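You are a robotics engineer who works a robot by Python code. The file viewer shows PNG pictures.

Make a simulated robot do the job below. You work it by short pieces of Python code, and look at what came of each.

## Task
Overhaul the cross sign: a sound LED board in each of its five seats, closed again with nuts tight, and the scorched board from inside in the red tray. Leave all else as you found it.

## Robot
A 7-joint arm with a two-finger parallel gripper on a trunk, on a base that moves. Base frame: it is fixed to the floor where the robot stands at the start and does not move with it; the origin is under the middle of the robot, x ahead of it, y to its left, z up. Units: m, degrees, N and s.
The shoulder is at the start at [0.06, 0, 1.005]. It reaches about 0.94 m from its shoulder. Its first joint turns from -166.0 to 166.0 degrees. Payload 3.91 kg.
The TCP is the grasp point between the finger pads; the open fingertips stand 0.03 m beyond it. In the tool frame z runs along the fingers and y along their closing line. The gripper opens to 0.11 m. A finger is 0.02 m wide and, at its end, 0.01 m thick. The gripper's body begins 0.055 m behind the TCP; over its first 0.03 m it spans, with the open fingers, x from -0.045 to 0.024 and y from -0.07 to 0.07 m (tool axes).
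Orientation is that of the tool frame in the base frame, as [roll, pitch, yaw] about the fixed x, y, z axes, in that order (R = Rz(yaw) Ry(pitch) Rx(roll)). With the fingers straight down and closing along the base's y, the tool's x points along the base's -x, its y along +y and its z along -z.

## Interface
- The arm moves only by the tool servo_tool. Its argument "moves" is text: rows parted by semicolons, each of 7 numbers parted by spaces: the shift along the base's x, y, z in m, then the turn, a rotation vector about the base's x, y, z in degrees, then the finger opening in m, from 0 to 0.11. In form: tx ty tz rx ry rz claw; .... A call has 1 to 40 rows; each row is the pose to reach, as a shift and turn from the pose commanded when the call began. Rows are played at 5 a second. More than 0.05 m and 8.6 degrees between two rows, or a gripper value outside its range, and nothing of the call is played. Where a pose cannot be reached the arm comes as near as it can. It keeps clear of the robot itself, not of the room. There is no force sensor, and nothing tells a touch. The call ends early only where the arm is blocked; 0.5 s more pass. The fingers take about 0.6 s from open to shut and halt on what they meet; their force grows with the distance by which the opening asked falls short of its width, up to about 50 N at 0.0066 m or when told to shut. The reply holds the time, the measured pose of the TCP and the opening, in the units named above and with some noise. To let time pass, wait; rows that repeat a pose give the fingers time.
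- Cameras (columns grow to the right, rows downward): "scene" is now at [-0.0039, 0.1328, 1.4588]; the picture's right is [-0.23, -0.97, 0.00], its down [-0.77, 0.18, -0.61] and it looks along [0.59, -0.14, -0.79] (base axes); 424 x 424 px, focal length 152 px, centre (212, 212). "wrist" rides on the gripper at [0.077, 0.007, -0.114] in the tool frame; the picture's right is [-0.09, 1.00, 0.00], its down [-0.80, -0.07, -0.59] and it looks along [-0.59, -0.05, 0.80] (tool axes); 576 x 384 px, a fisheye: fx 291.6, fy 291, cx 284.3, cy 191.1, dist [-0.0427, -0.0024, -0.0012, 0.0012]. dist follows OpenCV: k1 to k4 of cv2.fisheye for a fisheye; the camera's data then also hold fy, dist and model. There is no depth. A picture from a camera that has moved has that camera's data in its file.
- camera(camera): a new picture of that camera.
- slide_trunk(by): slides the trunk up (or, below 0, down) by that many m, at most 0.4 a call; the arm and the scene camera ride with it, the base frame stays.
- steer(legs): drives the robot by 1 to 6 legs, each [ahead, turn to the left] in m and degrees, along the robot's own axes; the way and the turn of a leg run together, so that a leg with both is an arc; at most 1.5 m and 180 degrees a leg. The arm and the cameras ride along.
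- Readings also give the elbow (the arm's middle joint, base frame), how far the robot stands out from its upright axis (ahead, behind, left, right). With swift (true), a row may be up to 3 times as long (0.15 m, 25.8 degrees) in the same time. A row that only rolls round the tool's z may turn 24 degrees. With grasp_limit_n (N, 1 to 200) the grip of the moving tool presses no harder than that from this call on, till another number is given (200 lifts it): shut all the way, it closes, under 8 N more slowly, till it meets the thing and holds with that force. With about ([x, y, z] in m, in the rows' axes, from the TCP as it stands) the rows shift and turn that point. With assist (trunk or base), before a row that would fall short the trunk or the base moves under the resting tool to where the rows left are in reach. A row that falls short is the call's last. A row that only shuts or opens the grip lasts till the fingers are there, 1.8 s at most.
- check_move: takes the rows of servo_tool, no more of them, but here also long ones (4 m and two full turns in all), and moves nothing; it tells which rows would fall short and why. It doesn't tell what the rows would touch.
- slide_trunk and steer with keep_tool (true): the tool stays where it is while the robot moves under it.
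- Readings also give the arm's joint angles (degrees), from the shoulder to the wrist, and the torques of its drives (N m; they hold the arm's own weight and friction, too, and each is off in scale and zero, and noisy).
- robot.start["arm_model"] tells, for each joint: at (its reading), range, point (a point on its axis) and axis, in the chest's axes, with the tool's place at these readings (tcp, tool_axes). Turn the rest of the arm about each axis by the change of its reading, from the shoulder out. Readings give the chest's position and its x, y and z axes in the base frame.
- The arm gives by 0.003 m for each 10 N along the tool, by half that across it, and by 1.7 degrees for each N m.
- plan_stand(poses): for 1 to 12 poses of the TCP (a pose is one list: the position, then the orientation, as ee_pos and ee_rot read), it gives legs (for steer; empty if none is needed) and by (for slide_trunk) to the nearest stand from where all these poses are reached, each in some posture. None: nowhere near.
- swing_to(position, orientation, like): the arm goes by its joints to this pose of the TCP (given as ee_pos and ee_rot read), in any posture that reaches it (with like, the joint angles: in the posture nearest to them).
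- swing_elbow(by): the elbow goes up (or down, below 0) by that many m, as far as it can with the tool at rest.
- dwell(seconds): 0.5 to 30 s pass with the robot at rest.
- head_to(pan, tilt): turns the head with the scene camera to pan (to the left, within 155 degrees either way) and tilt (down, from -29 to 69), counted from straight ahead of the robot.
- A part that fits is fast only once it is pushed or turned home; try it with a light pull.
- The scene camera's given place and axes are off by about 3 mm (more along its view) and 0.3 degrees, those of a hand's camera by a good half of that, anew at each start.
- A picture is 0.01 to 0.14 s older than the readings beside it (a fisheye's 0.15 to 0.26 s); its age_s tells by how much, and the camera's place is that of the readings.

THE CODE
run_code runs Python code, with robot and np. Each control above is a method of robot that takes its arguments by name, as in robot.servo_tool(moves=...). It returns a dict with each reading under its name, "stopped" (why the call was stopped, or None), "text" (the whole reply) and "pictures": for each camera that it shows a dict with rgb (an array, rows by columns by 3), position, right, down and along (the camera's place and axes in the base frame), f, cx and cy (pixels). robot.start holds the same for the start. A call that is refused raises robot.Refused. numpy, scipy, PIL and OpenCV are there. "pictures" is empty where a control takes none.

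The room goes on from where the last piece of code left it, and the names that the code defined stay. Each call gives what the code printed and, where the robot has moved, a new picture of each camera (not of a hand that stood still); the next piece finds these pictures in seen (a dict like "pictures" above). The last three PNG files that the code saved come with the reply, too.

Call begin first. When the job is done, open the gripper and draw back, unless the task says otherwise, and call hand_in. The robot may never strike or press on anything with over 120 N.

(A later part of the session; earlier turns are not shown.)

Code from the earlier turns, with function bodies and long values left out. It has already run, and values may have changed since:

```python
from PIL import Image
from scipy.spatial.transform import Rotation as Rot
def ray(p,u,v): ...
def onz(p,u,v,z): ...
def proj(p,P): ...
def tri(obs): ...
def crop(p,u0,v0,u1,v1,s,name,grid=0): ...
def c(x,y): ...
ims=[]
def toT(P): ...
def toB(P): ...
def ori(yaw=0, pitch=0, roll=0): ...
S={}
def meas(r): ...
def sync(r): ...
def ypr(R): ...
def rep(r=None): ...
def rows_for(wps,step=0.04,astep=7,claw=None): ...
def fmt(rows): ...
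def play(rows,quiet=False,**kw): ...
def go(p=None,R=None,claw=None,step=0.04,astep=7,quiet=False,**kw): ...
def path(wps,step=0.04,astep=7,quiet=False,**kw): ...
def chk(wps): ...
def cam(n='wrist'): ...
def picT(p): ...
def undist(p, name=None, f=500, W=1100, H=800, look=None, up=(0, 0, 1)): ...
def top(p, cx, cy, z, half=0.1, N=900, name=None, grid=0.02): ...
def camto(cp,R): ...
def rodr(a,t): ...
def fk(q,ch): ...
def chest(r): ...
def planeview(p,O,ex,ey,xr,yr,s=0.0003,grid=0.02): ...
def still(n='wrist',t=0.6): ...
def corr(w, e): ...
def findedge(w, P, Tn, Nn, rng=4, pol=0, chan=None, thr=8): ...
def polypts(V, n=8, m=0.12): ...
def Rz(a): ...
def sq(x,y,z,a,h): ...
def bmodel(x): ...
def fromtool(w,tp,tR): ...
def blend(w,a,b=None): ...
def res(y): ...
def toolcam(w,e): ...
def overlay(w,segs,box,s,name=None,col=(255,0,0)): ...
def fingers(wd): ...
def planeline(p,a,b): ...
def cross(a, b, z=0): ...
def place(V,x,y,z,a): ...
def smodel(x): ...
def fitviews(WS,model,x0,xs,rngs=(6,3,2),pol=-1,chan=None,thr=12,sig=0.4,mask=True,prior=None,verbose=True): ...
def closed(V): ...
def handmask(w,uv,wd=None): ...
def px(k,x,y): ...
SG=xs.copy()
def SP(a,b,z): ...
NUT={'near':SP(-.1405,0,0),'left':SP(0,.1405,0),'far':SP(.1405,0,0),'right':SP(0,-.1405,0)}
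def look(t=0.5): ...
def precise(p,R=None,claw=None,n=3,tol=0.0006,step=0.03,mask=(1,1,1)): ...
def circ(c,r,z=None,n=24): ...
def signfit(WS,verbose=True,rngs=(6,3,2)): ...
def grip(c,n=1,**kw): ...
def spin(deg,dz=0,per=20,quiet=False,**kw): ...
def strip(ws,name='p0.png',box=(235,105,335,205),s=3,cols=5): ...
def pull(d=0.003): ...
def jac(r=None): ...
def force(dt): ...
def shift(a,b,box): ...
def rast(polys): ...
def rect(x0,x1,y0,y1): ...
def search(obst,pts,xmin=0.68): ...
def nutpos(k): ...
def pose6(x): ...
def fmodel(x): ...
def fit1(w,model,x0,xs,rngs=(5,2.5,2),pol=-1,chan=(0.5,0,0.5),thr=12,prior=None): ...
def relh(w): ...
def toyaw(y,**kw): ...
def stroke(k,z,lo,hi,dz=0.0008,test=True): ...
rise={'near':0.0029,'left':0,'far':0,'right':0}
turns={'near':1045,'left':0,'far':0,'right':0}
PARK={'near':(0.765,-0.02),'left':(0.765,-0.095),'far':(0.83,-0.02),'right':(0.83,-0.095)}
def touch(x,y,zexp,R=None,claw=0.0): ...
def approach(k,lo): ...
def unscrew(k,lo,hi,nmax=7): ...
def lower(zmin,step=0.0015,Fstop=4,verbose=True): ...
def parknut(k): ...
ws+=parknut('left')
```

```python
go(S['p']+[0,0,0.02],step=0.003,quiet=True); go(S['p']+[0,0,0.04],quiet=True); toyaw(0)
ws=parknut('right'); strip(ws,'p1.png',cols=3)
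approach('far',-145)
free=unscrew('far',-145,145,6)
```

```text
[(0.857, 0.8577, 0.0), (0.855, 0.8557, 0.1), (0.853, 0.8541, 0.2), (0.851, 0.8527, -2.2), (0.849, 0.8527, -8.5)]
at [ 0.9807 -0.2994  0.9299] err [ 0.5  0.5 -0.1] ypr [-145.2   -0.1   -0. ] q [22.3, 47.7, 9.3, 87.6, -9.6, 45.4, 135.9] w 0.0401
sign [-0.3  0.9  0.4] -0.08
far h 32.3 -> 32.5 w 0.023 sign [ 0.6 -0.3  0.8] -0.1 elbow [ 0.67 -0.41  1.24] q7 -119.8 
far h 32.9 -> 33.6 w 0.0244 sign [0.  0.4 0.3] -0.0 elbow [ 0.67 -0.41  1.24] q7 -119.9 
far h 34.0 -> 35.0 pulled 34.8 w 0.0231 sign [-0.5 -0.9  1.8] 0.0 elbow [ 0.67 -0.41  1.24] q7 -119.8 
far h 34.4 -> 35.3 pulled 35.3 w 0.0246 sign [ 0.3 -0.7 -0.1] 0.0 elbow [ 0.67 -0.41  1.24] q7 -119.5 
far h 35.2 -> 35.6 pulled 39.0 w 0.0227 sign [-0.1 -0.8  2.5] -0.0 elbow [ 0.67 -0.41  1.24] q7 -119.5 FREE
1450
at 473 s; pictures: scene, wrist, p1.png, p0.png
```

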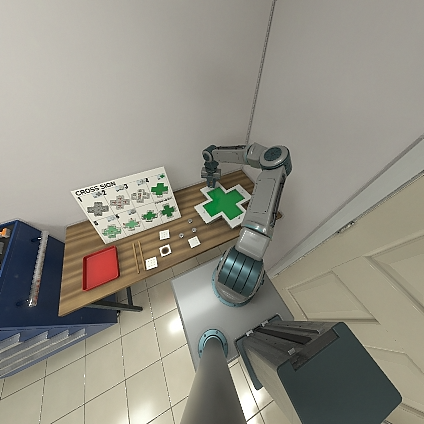

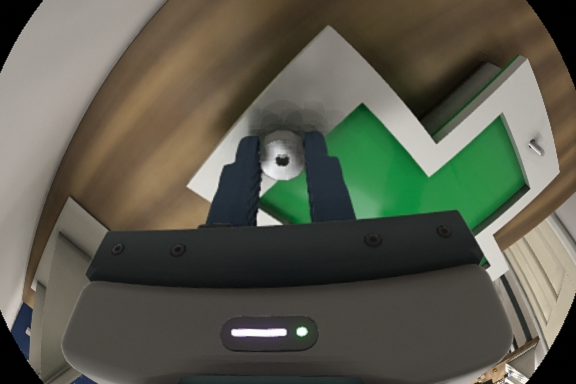

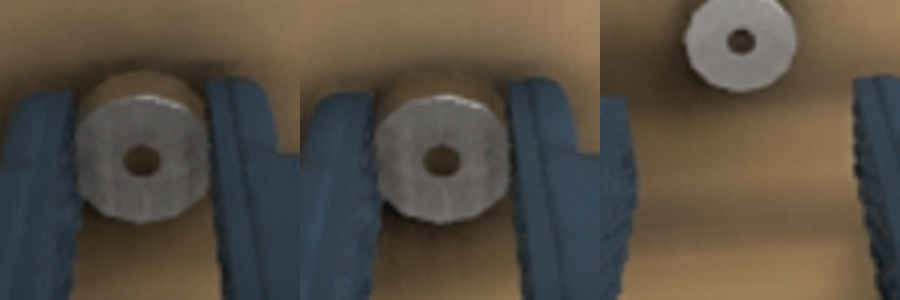

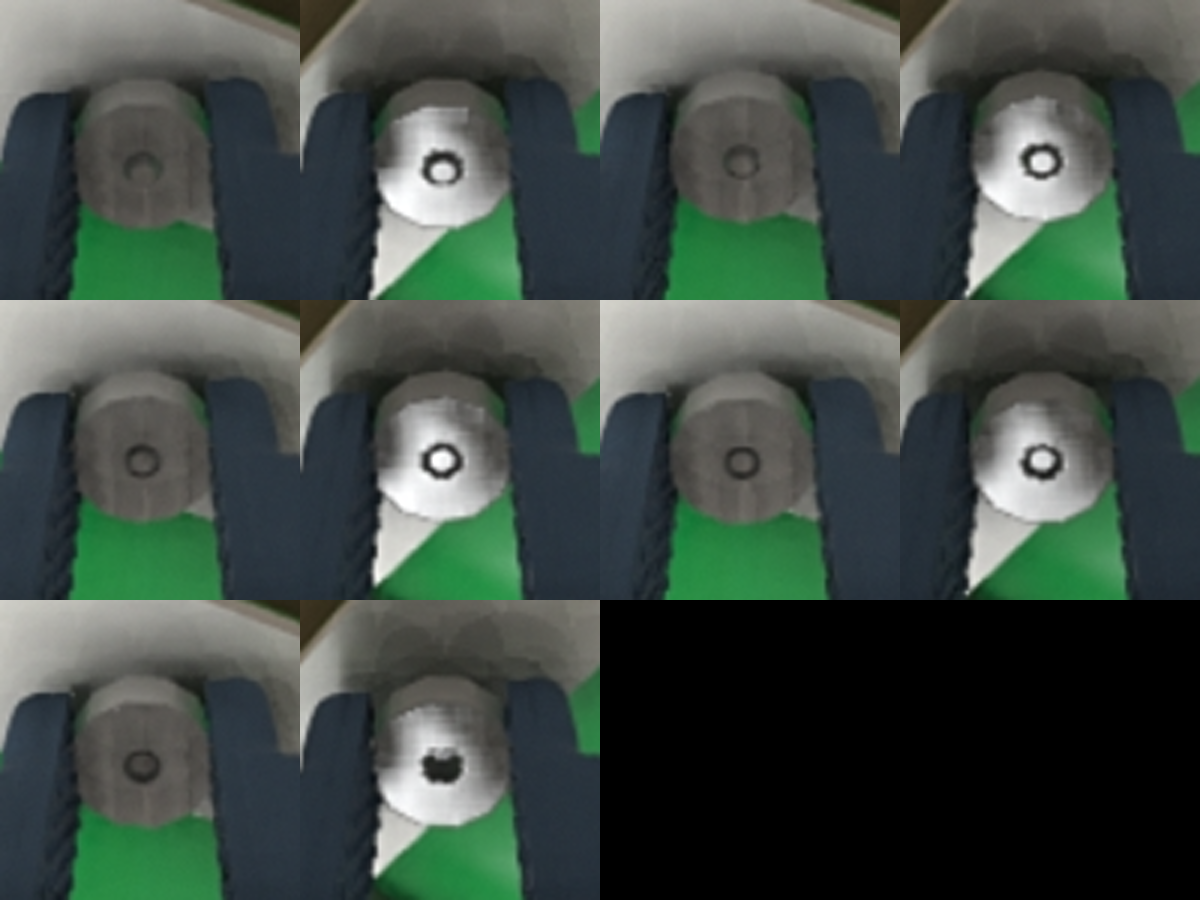

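```python
go(S['p']+[0,0,0.02],step=0.003,quiet=True); go(S['p']+[0,0,0.04],quiet=True); toyaw(0)
go((0.82,-0.15,S['p'][2]),quiet=True)
ws=parknut('far')
go((0.78,-0.02,1.03),ori(0,0),0.08,quiet=True)
go((0.72,0.33,1.05),ori(40,0)); t1=look()
go((0.76,0.42,1.05),ori(90,0)); t2=look()
Image.fromarray(np.hstack([top(t1,0.78,0.42,0.84,0.25,800,None,0.05),top(t2,0.78,0.42,0.84,0.25,800,None,0.05)])).save('p0.png')
Image.fromarray(np.hstack([ws[2]['rgb'],t1['rgb']])).save('p1.png')
```

```text
[(0.857, 0.8583, -0.0), (0.855, 0.8553, 0.0), (0.853, 0.853, 0.6), (0.851, 0.8521, -0.8), (0.849, 0.8521, -5.3)]
t 493.9 p [0.718  0.3282 1.0508] ypr [39.9 -0.1  0. ] err [-2.  -1.8  0.8] w 0.0801 q [-21.4, 46.6, 57.4, 90.9, -42.0, 66.2, 48.4] tq [-0.66, -18.48, 6.62, -4.87, -0.19, -0.11, 0.06] stop None
t 496.7 p [0.7599 0.4194 1.0504] ypr [90.  -0.   0.1] err [-0.1 -0.6  0.4] w 0.0801 q [-32.3, 62.5, 62.6, 62.2, -52.6, 81.6, -5.3] tq [-0.48, -23.97, 6.82, -4.25, -0.09, -0.01, 0.02] stop None
at 497 s; pictures: scene, wrist, p0.png, p1.png
```

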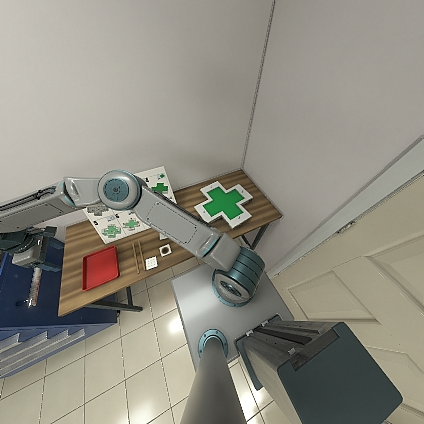

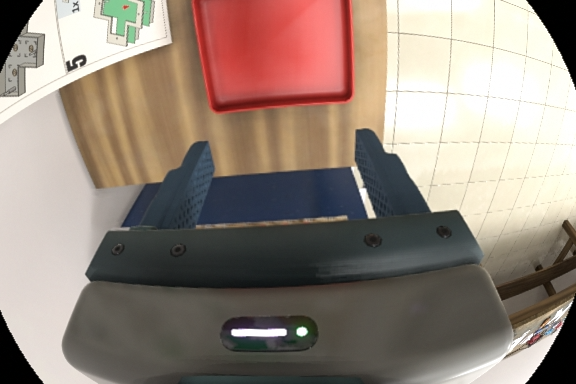

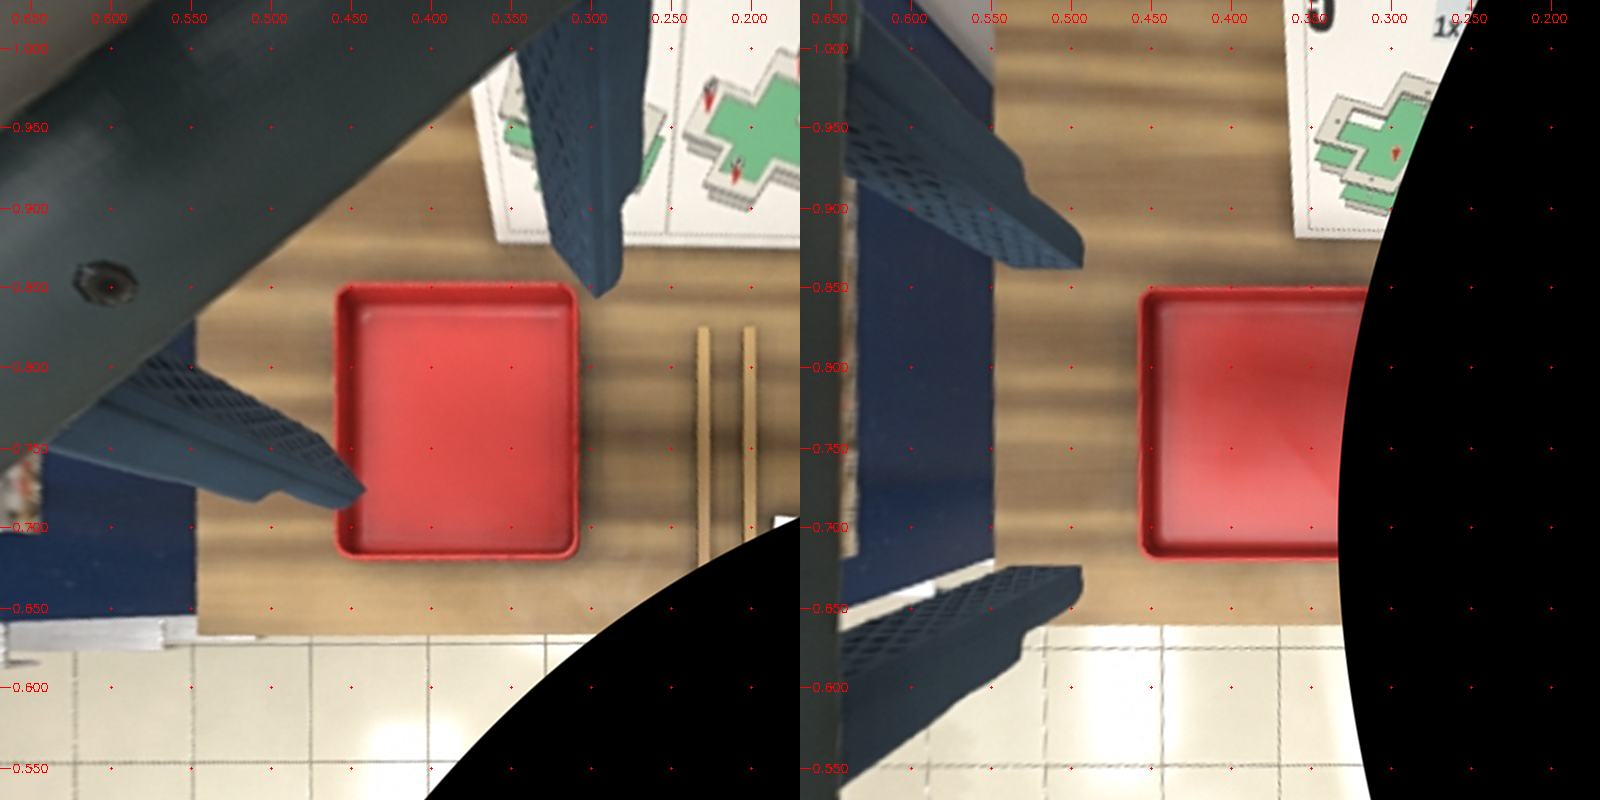

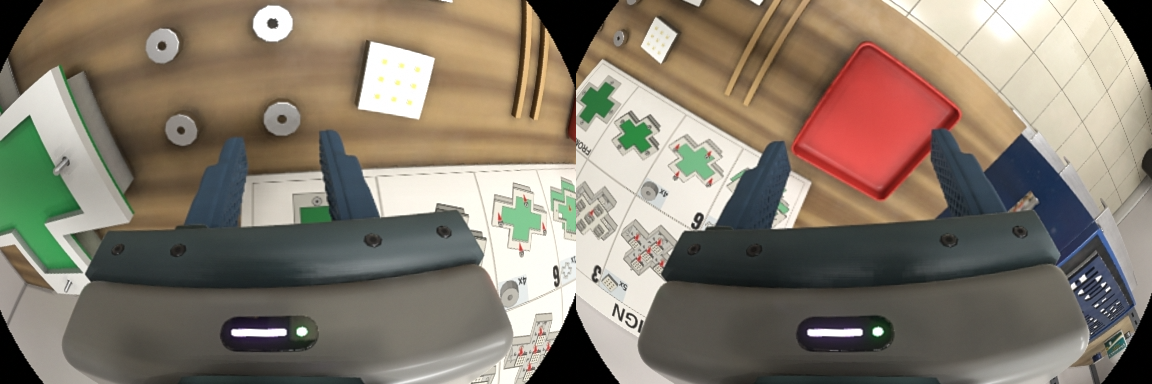

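```python
path([((0.72,0.2,1.05),ori(90,0)),((0.74,-0.25,1.05),ori(60,0))],quiet=True)
V=[]
for pos,R in [((0.80,-0.32,1.03),ori(60,0)),((0.78,-0.32,1.03),ori(8,0)),((0.86,-0.28,1.0),ori(-70,0))]:
    go(pos,R,astep=8,quiet=True); V.append(look())
xn=signfit(V); SG[:4]=xn; SG[2]=0.8738
sg=[closed(place(cross(SG[4],SG[5]),*xn[:4])),closed(place(cross(SG[6],SG[7]),*xn[:4]))]
for k in NUT: sg+=[circ(nutpos(k),0.0025,0.890)]
Image.fromarray(np.vstack([overlay(v,sg,(60,0,520,230),3) for v in V[1:]])).save('p0.png')
go(SP(-0.146,0,0.97),ori(0,0),0.065,astep=8,quiet=True); S['yaw']=0; toyaw(SG[3]+90)
w=precise(SP(-0.146,0,0.912),ori(SG[3]+90,0),n=2); print(relh(w))
```

```text
sign shift mm/deg [-0.1 -0.2 -0.1] -0.06
at [ 0.6975 -0.3412  0.9115] err [ 0.8  1.1 -0.5] ypr [98.1  0.3 -0.1] q [94.1, 58.4, 70.1, 136.7, -79.1, 54.4, -64.9] w 0.0651
(array([-0.1463,  0.0021,  0.0378]), array([ 0.8424, -0.3217,  0.8736,  8.4222,  0.1865,  0.0545]))
at 515 s; pictures: scene, wrist, p0.png
```

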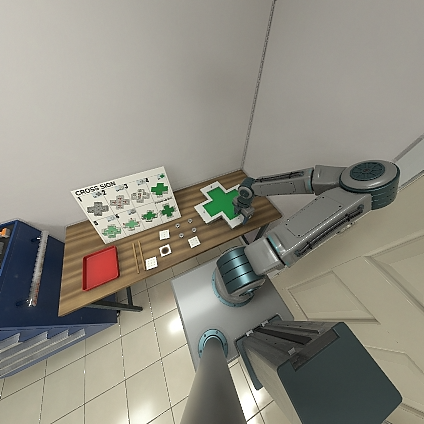

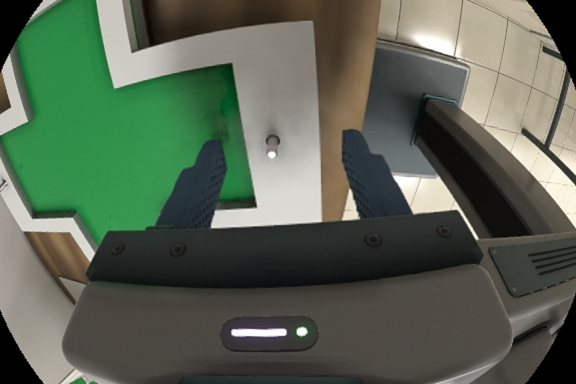

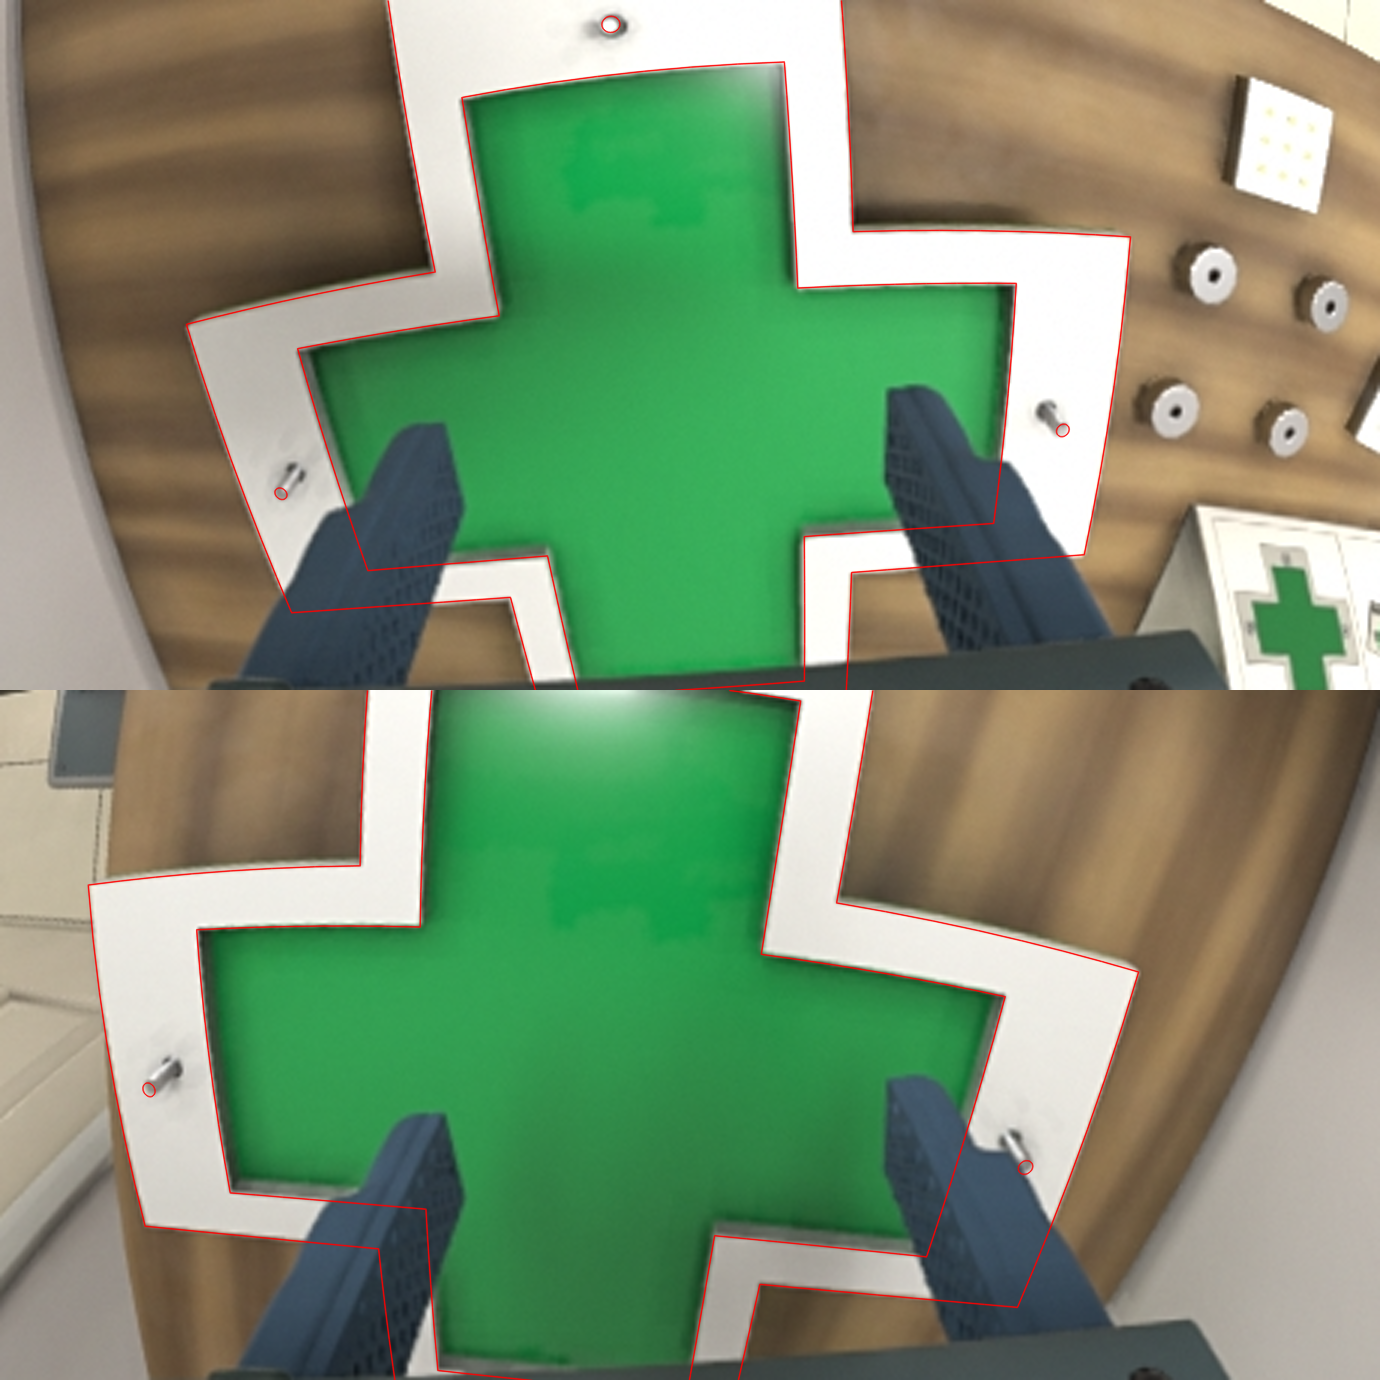

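```python
print(toT(S['r']['elbow']))
go(S['p']+Rz(SG[3])@[0,-0.0015,-0.013],step=0.005,quiet=True)
w=lower(0.889,0.001,3); print(relh(w)[0]); zc=w['tp'][2]
go([*S['p'][:2],S['p'][2]+0.002],quiet=True); w=look(); print(relh(w)[0],w['tp'])
```

```text
[ 0.4371 -0.4729  1.3142]
[(0.899, 0.8993, -0.2), (0.898, 0.8987, -0.5), (0.897, 0.8973, -0.2), (0.896, 0.8973, -0.7), (0.895, 0.8959, -0.1), (0.894, 0.8946, -1.2), (0.893, 0.8945, -5.5)]
[-0.1459  0.0001  0.0211]
[-0.1459  0.0011  0.0215] [ 0.6984 -0.3415  0.8953]
at 524 s; pictures: scene, wrist
```

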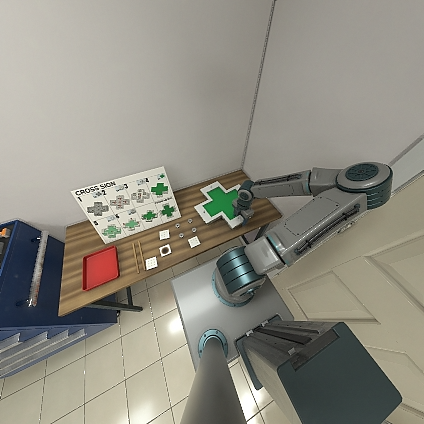

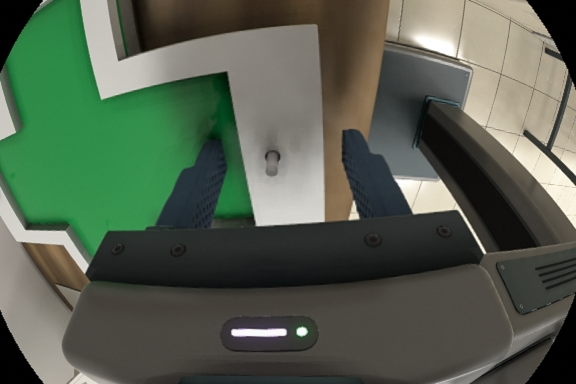

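```python
go(S['p']+[0,0,0.0004],quiet=True)
grip(0.05,1,quiet=True); grip(0.0,2); w=look(); h,x=relh(w); print(h,x); tq0=np.array(S['r']['joint torques'])
def held(w,x0,model=None):
    x,n,e=fit1(w,model or fmodel,x0,[.001,.001,.001,1,1,1],rngs=(8,4,2.5,2))
    t,R=pose6(x); print('pose',x,'n',n,'rms %.2f'%e,'in tool',w['tR'].T@(t-w['tp'])); return x
for i in range(3):
    go(S['p']+[0,0,0.002],quiet=True); w=look(); x=held(w,x); print(w['tp'],ypr(w['tR']).round(1),force(np.array(S['r']['joint torques'])-tq0).round(1),w['wd'])
```

```text
t 526.1 p [ 0.6968 -0.3419  0.8961] ypr [98.2  0.3  0. ] err [-1.2  0.1  0.7] w 0.0421 q [92.8, 60.1, 67.7, 136.3, -82.1, 53.8, -63.4] tq [-0.53, -14.05, 7.0, -0.84, -0.16, -0.05, 0.0] stop None
[-0.1462  0.0011  0.0222] [ 0.8417 -0.3209  0.8736  8.5002  0.1785  0.0499]
pose [ 0.8415 -0.3222  0.8742  8.4395  0.1226  0.1941] n 46 rms 0.17 in tool [ 0.0003 -0.1462  0.0224]
[ 0.6968 -0.3426  0.8968] [98.1  0.2  0.1] [0.2 0.1 1.2] 0.0421
pose [ 0.8422 -0.3217  0.8751  8.4714  0.129   0.5713] n 46 rms 0.17 in tool [ 0.0003 -0.1462  0.0224]
[ 0.6977 -0.3422  0.8987] [98.2  0.3  0.5] [0.9 0.2 1.5] 0.0421
pose [ 0.8416 -0.3223  0.8769  8.4563  0.1847  0.5923] n 46 rms 0.17 in tool [ 0.0003 -0.1462  0.0224]
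[ 0.697  -0.3428  0.9005] [98.1  0.3  0.5] [1.2 0.2 1.2] 0.0421
at 530 s; pictures: scene, wrist
```

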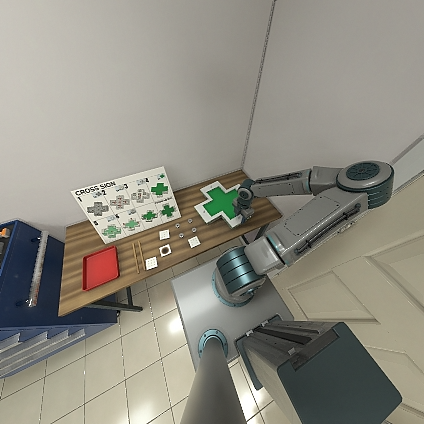

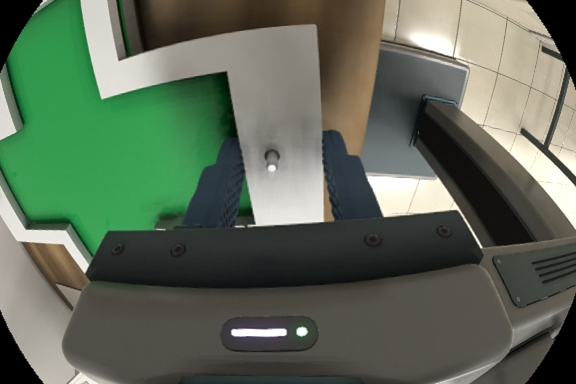

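```python
ey=Rz(SG[3])[:,1]
go(None,Rot.from_rotvec(-0.5*ey,degrees=True).as_matrix()@S['R'],quiet=True)
for d in(0.006,0.008,0.008,0.02):
    go(S['p']+[0,0,d],step=0.002,quiet=True); w=look(); x[2]+=d; x=held(w,x); print(w['tp'],ypr(w['tR']).round(1),force(np.array(S['r']['joint torques'])-tq0).round(1),w['wd'])
t,R=pose6(x); HF=(w['tR'].T@(t-w['tp']),w['tR'].T@R)
```

```text
pose [ 0.8411 -0.3223  0.8854  8.4814  0.1054 -0.0796] n 46 rms 0.17 in tool [ 0.0003 -0.1462  0.0224]
[ 0.6963 -0.3429  0.9074] [98.2  0.2 -0.2] [1.7 0.  0.3] 0.0421
pose [ 0.8421 -0.3222  0.8942  8.4916  0.1869 -0.2731] n 46 rms 0.17 in tool [ 0.0003 -0.1462  0.0224]
[ 0.6972 -0.3428  0.9158] [98.2  0.3 -0.3] [1.5 0.  1.1] 0.0421
pose [ 0.8409 -0.3221  0.9011  8.5271  0.12   -0.2519] n 46 rms 0.18 in tool [ 0.0003 -0.1462  0.0224]
[ 0.6961 -0.3428  0.9227] [98.2  0.3 -0.3] [1.6 0.1 0.9] 0.0421
pose [ 0.8419 -0.3214  0.9223  8.4761  0.1221 -0.2538] n 46 rms 0.20 in tool [ 0.0003 -0.1462  0.0224]
[ 0.6971 -0.342   0.9439] [98.2  0.3 -0.3] [ 2.  -0.3  0.7] 0.0421
at 538 s; pictures: scene, wrist
```

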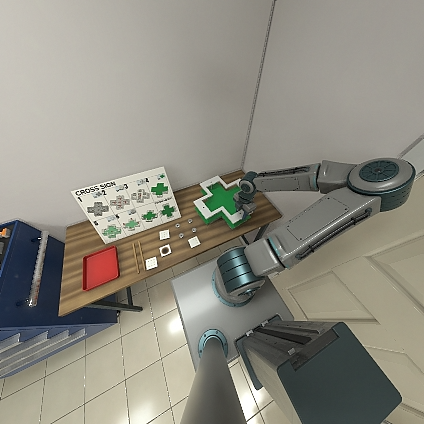

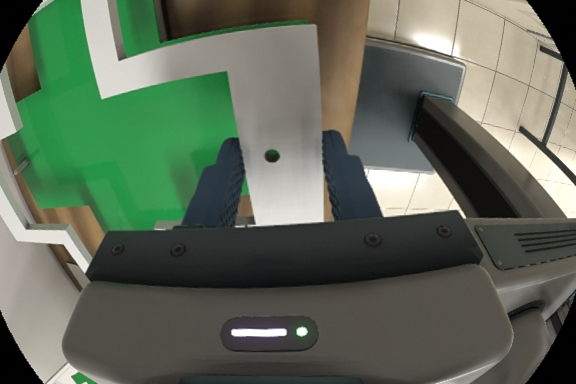

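```python
go(S['p']+[0,0,0.02],step=0.01,quiet=True)
def drive(legs,**kw):
    r=robot.steer(legs=legs,**kw); sync(r); c=chest(r); print('chest',c[0],round(np.degrees(np.arctan2(c[1][1,0],c[1][0,0])),1),r['stopped']); rep(r); return r
drive([[-0.15,0]])
def toolfor(H,pos,R):
    Rt=R@H[1].T; return np.array(pos)-Rt@H[0],Rt
def objpose(H,w): return w['tp']+w['tR']@H[0],w['tR']@H[1]
def x6(t,R):
    a=np.degrees(np.arctan2(R[1,0],R[0,0])); rv=Rot.from_matrix(Rz(-a)@R).as_rotvec(degrees=True); return np.r_[t,a,rv[:2]]
wps=[toolfor(HF,(0.745,-0.25,0.94),Rz(10)),toolfor(HF,(0.745,0.1,0.94),Rz(15)),toolfor(HF,(0.75,0.34,0.92),Rz(22.5))]
chk(wps)
```

```text
chest [ 0.2147 -0.1387  1.1264] -0.1 None
t 540.6 p [ 0.5476 -0.3427  0.9626] ypr [98.3  0.2 -0.2] err [0. 0. 0.] w 0.0421 q [99.1, 54.2, 78.9, 136.3, -69.7, 57.5, -70.6] tq [-0.83, -12.9, 7.57, -2.56, -0.14, -0.22, 0.02] stop None
every row is in reach
at 541 s; pictures: scene, wrist
```

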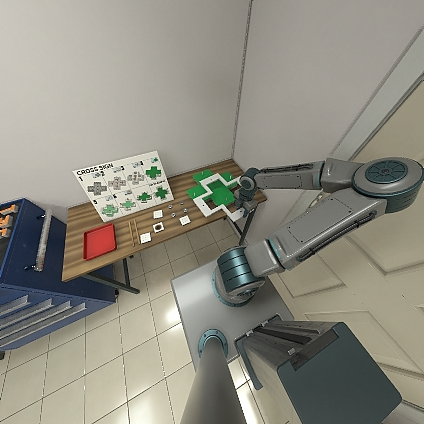

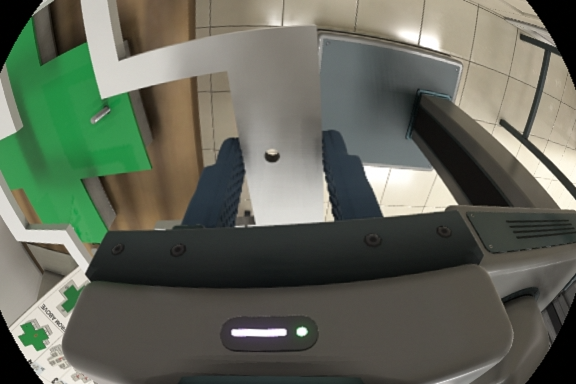

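```python
wps=[toolfor(HF,(0.735,-0.25,0.945),Rz(10)),toolfor(HF,(0.735,0.1,0.945),Rz(15)),toolfor(HF,(0.735,0.365,0.945),Rz(22.5))]
path(wps,step=0.015,astep=3)
w=look(); x=held(w,x6(*objpose(HF,w)))
path([toolfor(HF,(0.745,0.372,0.90),Rz(22.5)),toolfor(HF,(0.755,0.383,0.868),Rz(22.5))],step=0.008)
w=look(); x=held(w,x6(*objpose(HF,w)))
robot.head_to(pan=35,tilt=55); s=cam('scene'); crop(s,130,110,290,250,6,'p0.png')
```

```text
t 551.2 p [0.6006 0.3117 0.9679] ypr [112.1   0.4  -0.1] err [1.1 1.7 0.6] w 0.0421 q [-13.0, 64.1, 68.8, 93.5, -63.7, 69.0, -15.3] tq [0.02, -21.15, 9.42, -3.13, -0.44, -0.18, 0.04] stop None
pose [ 0.7361  0.3658  0.9473 22.1666  0.2297 -0.2781] n 43 rms 0.22 in tool [ 0.0003 -0.1462  0.0225]
t 554.4 p [0.619  0.3283 0.8918] ypr [112.    0.4  -0.3] err [-0.5  0.3  1.5] w 0.0421 q [-17.4, 71.0, 62.0, 87.6, -67.9, 64.0, -16.8] tq [-0.5, -22.86, 9.25, -2.64, -0.41, -0.2, 0.02] stop None
pose [ 0.7542  0.3829  0.8704 22.2305  0.255  -0.2648] n 44 rms 0.18 in tool [ 0.0003 -0.1461  0.0225]
at 557 s; pictures: scene, wrist, p0.png
```

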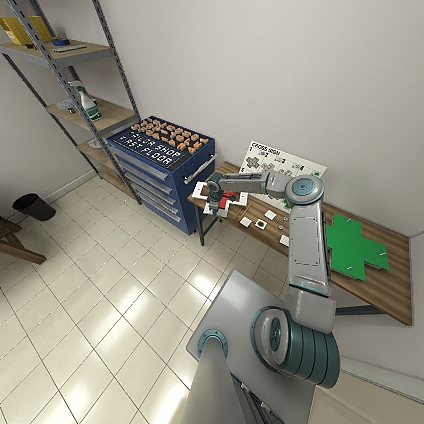

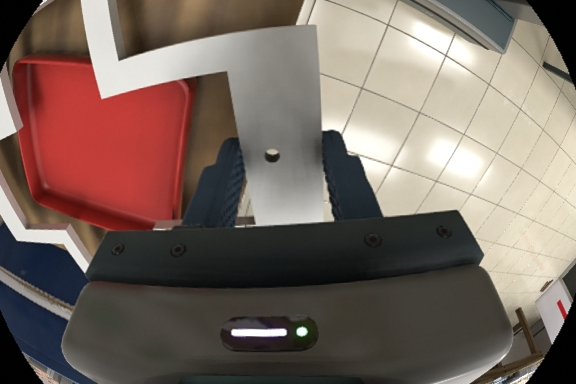

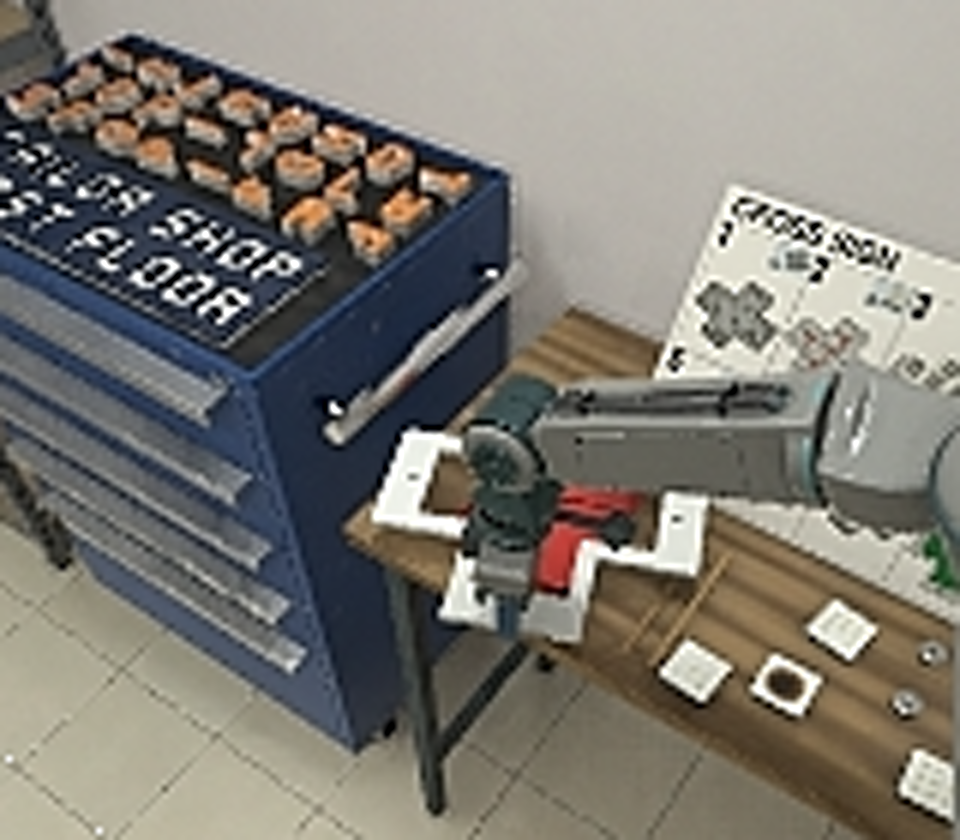

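```python
go(S['p']+[0.003,0.002,-0.014],step=0.003,quiet=True)
w=look(); tq=np.array(S['r']['joint torques'])
for i in range(7):
    go(S['p']-[0,0,0.0015],quiet=True); w=look(); x=x6(*objpose(HF,w)); F=force(np.array(S['r']['joint torques'])-tq)
    print(S['p'][2].round(4),x,F.round(1),S['r']['joint torques'])
    if F[2]<-2.0 or x[5]<-0.9: break
```

```text
0.8748 [ 0.7588  0.3857  0.8543 22.3663  0.0146 -0.2551] [-0.1 -0.3 -1.1] [-0.44, -22.27, 9.01, -2.43, -0.32, -0.03, 0.03]
0.8733 [ 0.7587  0.387   0.8541 22.2776  0.0095 -0.653 ] [-0.5 -0.1 -4.1] [-0.61, -20.75, 8.08, -2.05, -0.2, -0.08, -0.01]
at 561 s; pictures: scene, wrist
```

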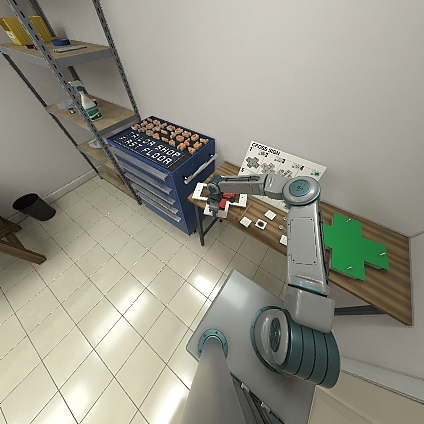

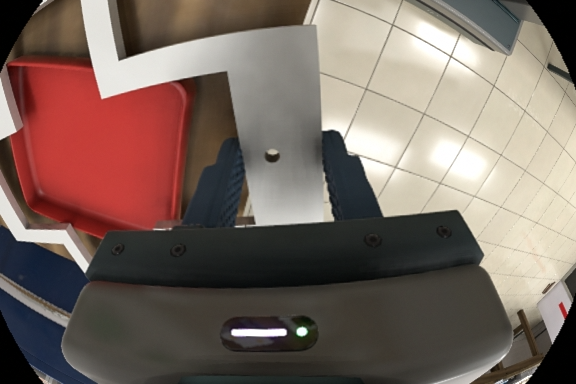

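```python
go(S['p']+[0,0,0.001],quiet=True)
grip(0.048,2,quiet=True); grip(0.06,1,quiet=True); w=look(); x=held(w,x)
go(S['p']+[0,0,0.06],step=0.015,quiet=True)
S['yaw']=112.5
go((0.66,0.36,1.06),quiet=True); toyaw(40); go((0.70,0.38,1.08),quiet=True); v1=look()
toyaw(0); go((0.73,0.38,1.08),quiet=True); v2=look()
xF,_=fitviews([v1,v2],fmodel,x,[.001,.001,.001,1,1,1],rngs=(6,3,2),chan=(0,0.3,0.7))
top(v2,0.76,0.385,xF[2],0.22,900,'p0.png',0.04)
```

```text
pose [ 0.758   0.3855  0.8535 22.1425  0.0799 -0.0409] n 47 rms 0.17 in tool [ 0.0007 -0.1462  0.0223]
n [104, 101] rms 0.74 x [ 0.756   0.3864  0.8528 22.1562 -0.0764 -0.1391]
at 570 s; pictures: scene, wrist, p0.png
```

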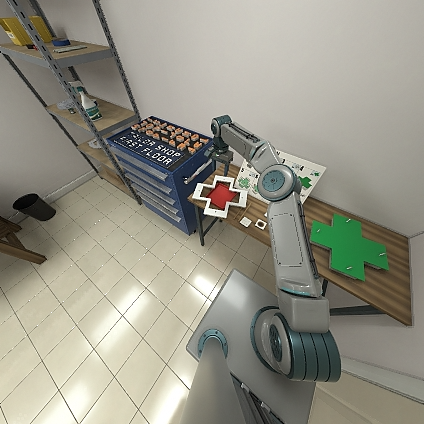

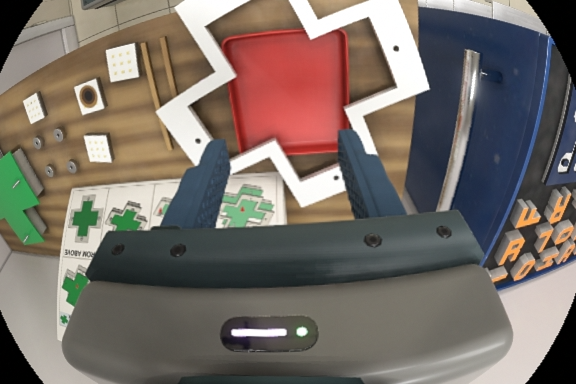

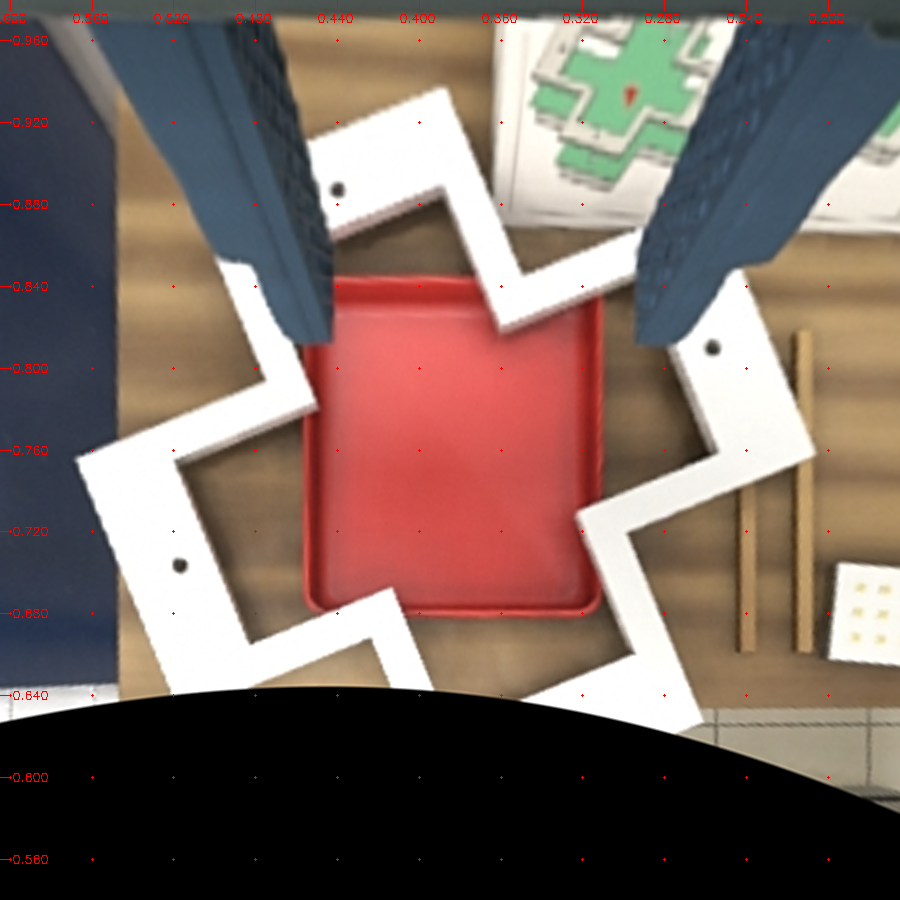

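```python
p=picT(ims[1])
for x_,y_ in[(1115,461),(1060,298),(1270,468)]: print(onz(p,(x_-636)/1.5,y_/1.5,0.8))
go((0.66,0.0,1.08),ori(0,0),0.11,quiet=True)
V=[]
for pos,R in [((0.76,-0.32,1.06),ori(8,5)),((0.80,-0.32,1.03),ori(70,0)),((0.84,-0.28,1.02),ori(-70,0))]:
    go(pos,R,astep=8,quiet=True); V.append(look())
GP,GT,GN=polypts(cross(SG[4],SG[5]),10)
def gmodel(x):
    t,R=pose6(x); return GP@R.T+t,GT@R.T,GN@R.T
GCH=(-1,1,0)
xG,V2=fitviews(V,gmodel,np.r_[SG[:2],0.8635,SG[3],0,0],[.001,.001,.001,1,1,1],rngs=(5,3,2),chan=GCH,prior=lambda x:np.r_[x[4:]/0.05])
sg=[closed(place(cross(SG[4],SG[5]),*xG[:4]))]
for k in NUT: sg+=[circ(nutpos(k),0.0025,0.889)]
Image.fromarray(np.vstack([overlay(v,sg,(60,0,520,230),3) for v in V2[:2]])).save('p0.png')
```

```text
[-0.4977 -0.0621  0.8   ]
[-0.4987 -0.6313  0.8   ]
[-0.8691 -0.0682  0.8   ]
n [77, 70, 65] rms 0.43 x [ 0.8412 -0.3213  0.8635  8.4004  0.0012 -0.0028]
at 583 s; pictures: scene, wrist, p0.png
```

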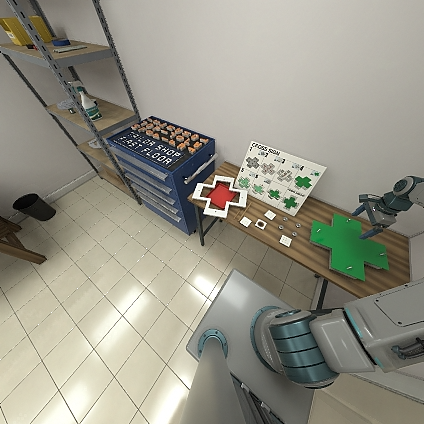

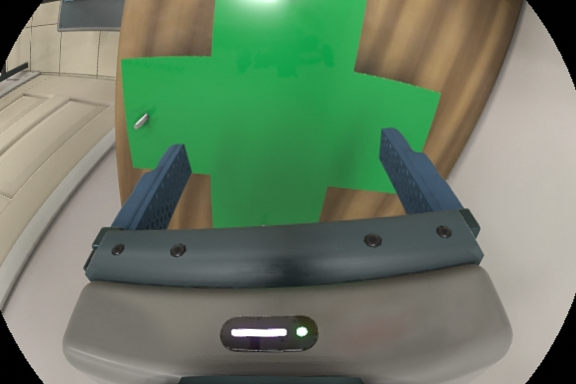

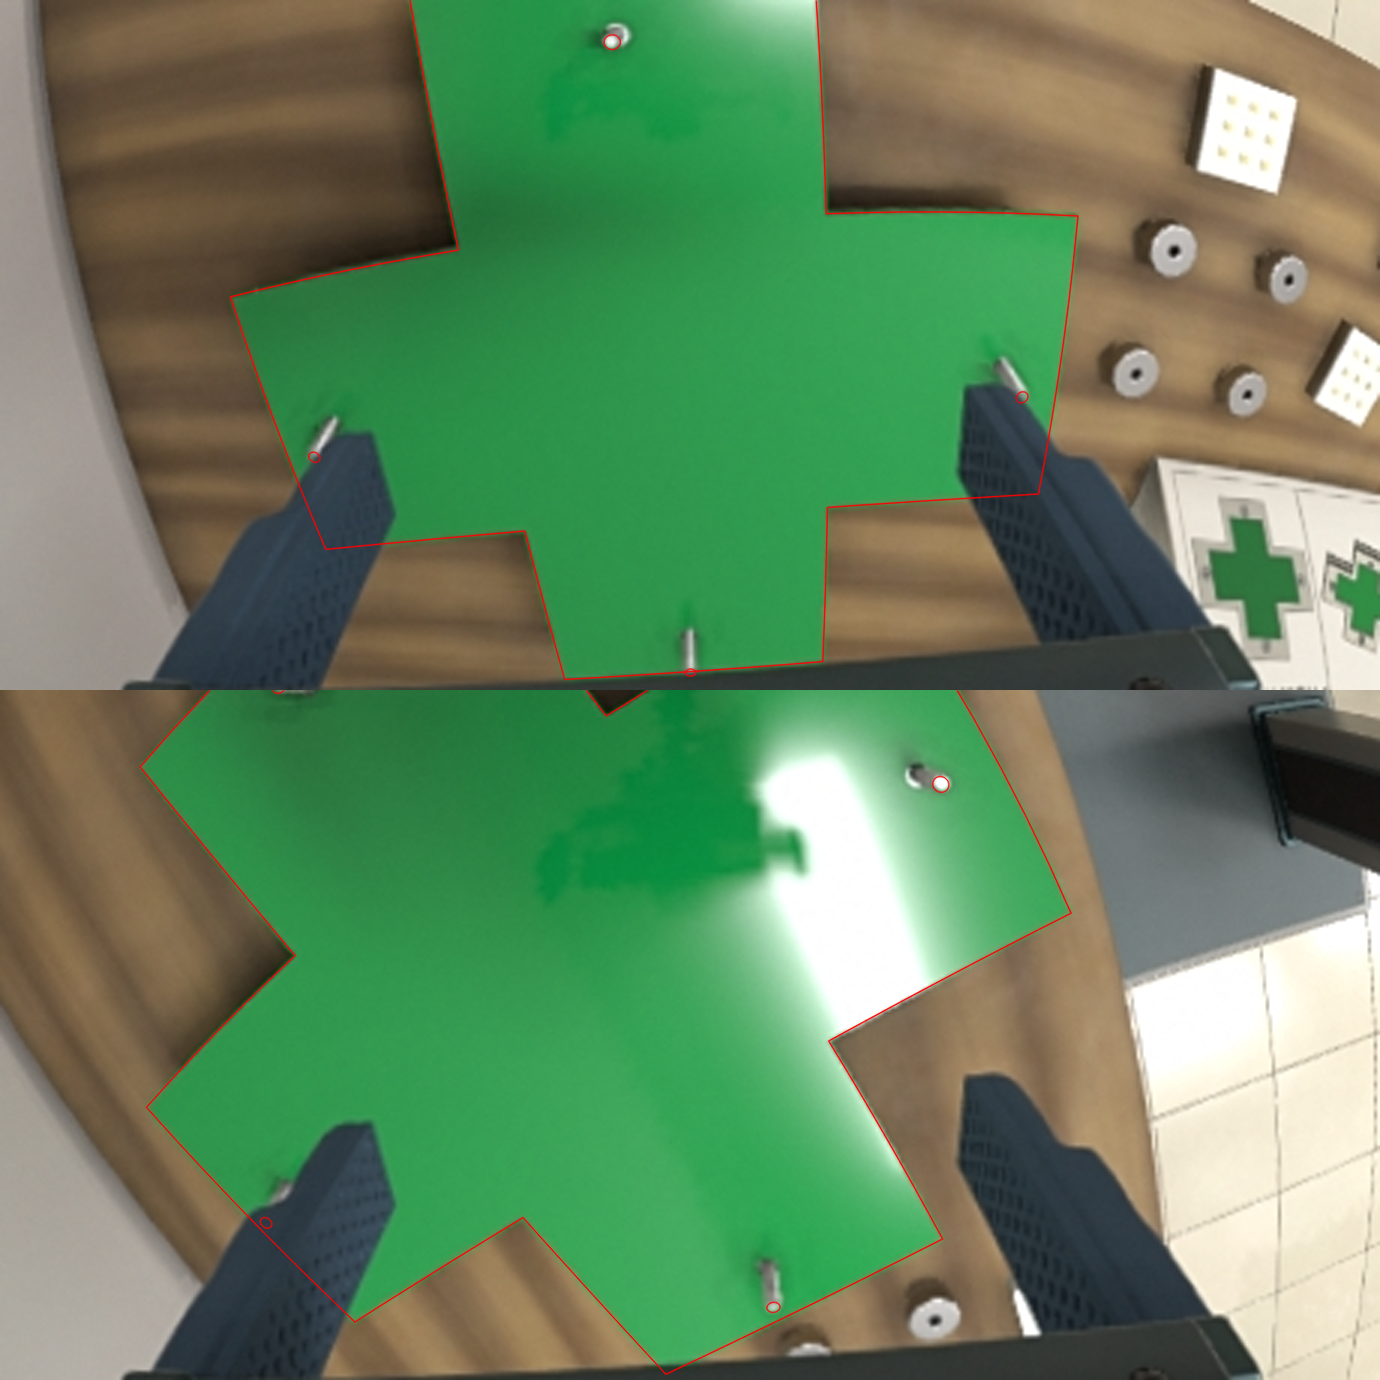

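```python
go((0.78,-0.30,1.13),ori(0,0),0.03,astep=8,quiet=True)
drive([[-0.29,0]])
r=robot.slide_trunk(by=-0.18); sync(r); rep(r); print(chest(r)[0])
def Rh(a,pitch=0):
    # level tool, fingers along heading a, tool y up; pitch>0 lifts the tips
    return Rz(a)@Rot.from_euler('y',-pitch,degrees=True).as_matrix()@np.array([[0,0,1.],[1,0,0],[0,1,0]])
print(np.linalg.det(Rh(0)),Rh(0))
wps=[((0.55,-0.33,0.98),ori(0,60)),(SP(-0.25,0,0.95),Rh(SG[3])),(SP(-0.25,0,0.863),),(SP(-0.1875,0,0.863),),(SP(-0.1875,0,0.94),),((0.55,-0.14,0.94),Rh(14)),((0.55,0.29,0.94),Rh(22.2)),((0.5695,0.3095,0.855),)]
chk(wps)
```

```text
chest [-0.074  -0.139   1.1271] -0.1 None
t 587.3 p [ 0.4922 -0.2989  1.1314] ypr [-0.3  0.3 -0. ] err [0. 0. 0.] w 0.0299 q [60.3, 42.6, 68.2, 90.1, -40.8, 75.1, 13.6] tq [-0.53, -16.48, 6.63, -5.07, -0.09, -0.09, 0.03] stop None
t 590.1 p [ 0.493  -0.2995  0.9516] ypr [-0.3  0.3 -0. ] err [0. 0. 0.] w 0.0299 q [60.3, 42.6, 68.3, 90.1, -40.8, 75.2, 13.7] tq [-1.04, -16.23, 6.39, -4.95, -0.21, -0.12, 0.05] stop None
[-0.0738 -0.1375  0.9473]
1.0 [[0. 0. 1.]
 [1. 0. 0.]
 [0. 1. 0.]]
every row is in reach
at 590 s; pictures: scene, wrist
```

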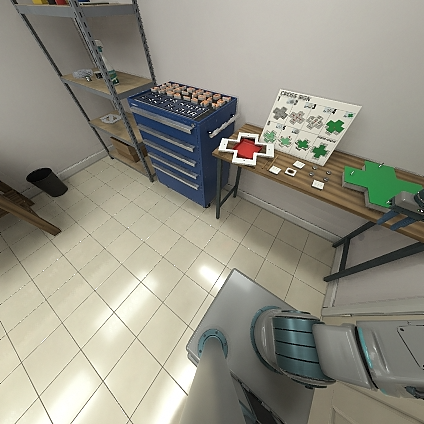

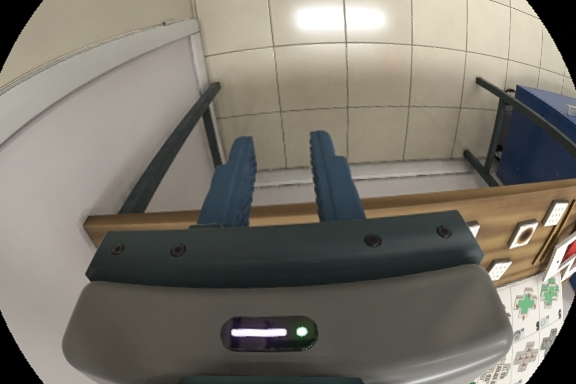

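```python
r=robot.swing_elbow(by=0.08); sync(r); rep(r); print(toT(r['elbow']))
robot.head_to(pan=-15,tilt=40)
go((0.55,-0.33,0.98),ori(0,60),astep=6); print(toT(S['r']['elbow']))
go(SP(-0.25,0,0.95),Rh(SG[3]),astep=6); print(toT(S['r']['elbow']))
```

```text
t 591.9 p [ 0.4929 -0.2997  0.9513] ypr [-0.3  0.3 -0. ] err [0. 0. 0.] w 0.0299 q [27.6, 26.0, 13.9, 90.1, -6.8, 64.4, -11.9] tq [-0.25, -16.81, 1.56, -6.45, -0.2, 0.01, 0.04] stop None
[ 0.1657 -0.2201  1.2741]
t 596.1 p [ 0.5493 -0.3304  0.9805] ypr [-0.5 60.1  0.1] err [-0.7 -0.4  0.5] w 0.0299 q [78.2, 33.6, 66.9, 116.3, 23.9, -8.7, -57.2] tq [-0.35, -12.22, 6.0, -5.58, -0.32, -0.55, 0.04] stop None
[ 0.0665 -0.3486  1.2556]
t 599.8 p [ 0.593  -0.3572  0.9496] ypr [-81.6  -0.1  89.9] err [-0.8  0.3 -0.4] w 0.0299 q [83.4, 100.7, 98.7, 111.4, 25.7, -21.5, -34.5] tq [-0.93, -17.46, 11.56, 2.23, -0.51, 0.69, -0.01] stop None
[ 0.0672 -0.505   0.8801]
at 600 s; pictures: scene, wrist
```

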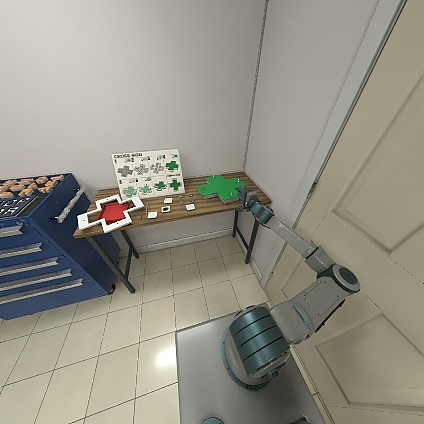

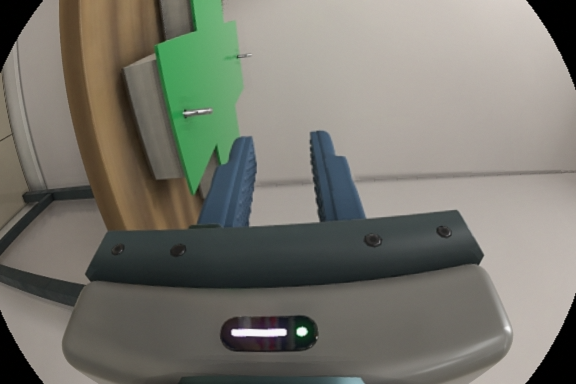

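```python
r=robot.swing_elbow(by=0.38); sync(r); rep(r); print(toT(r['elbow']), 'out of reach' in r['text'])
w=precise(SP(-0.225,0,0.8635),Rh(SG[3]),n=2,step=0.02); print(toT(S['r']['elbow']))
sg=[closed(place(cross(SG[4],SG[5]),xG[0],xG[1],z,xG[3])) for z in(0.8648,0.8618)]+[closed(place(cross(SG[4]-.012,SG[5]-.012),xG[0],xG[1],0.82,xG[3]))]
for k in NUT: sg+=[[nutpos(k)+[0,0,.865],nutpos(k)+[0,0,.889]]]
overlay(w,sg,(170,0,400,230),4,'p0.png'); crop(w,170,0,400,230,4,'p1.png')
```

```text
t 602.5 p [ 0.5929 -0.357   0.9501] ypr [-81.5  -0.   90. ] err [0. 0. 0.] w 0.0299 q [67.6, 47.9, 47.7, 111.4, -48.9, -45.2, 88.4] tq [-0.45, -17.19, 6.94, -3.76, -0.06, -1.12, 0.01] stop None
[ 0.1259 -0.4044  1.182 ] True
at [ 0.6187 -0.3535  0.8642] err [0.1 0.4 0.7] ypr [-81.5  -0.   90. ] q [61.6, 59.9, 43.0, 105.7, -49.3, -48.7, 81.5] w 0.0299
[ 0.1723 -0.4255  1.1154]
at 606 s; pictures: scene, wrist, p0.png, p1.png
```

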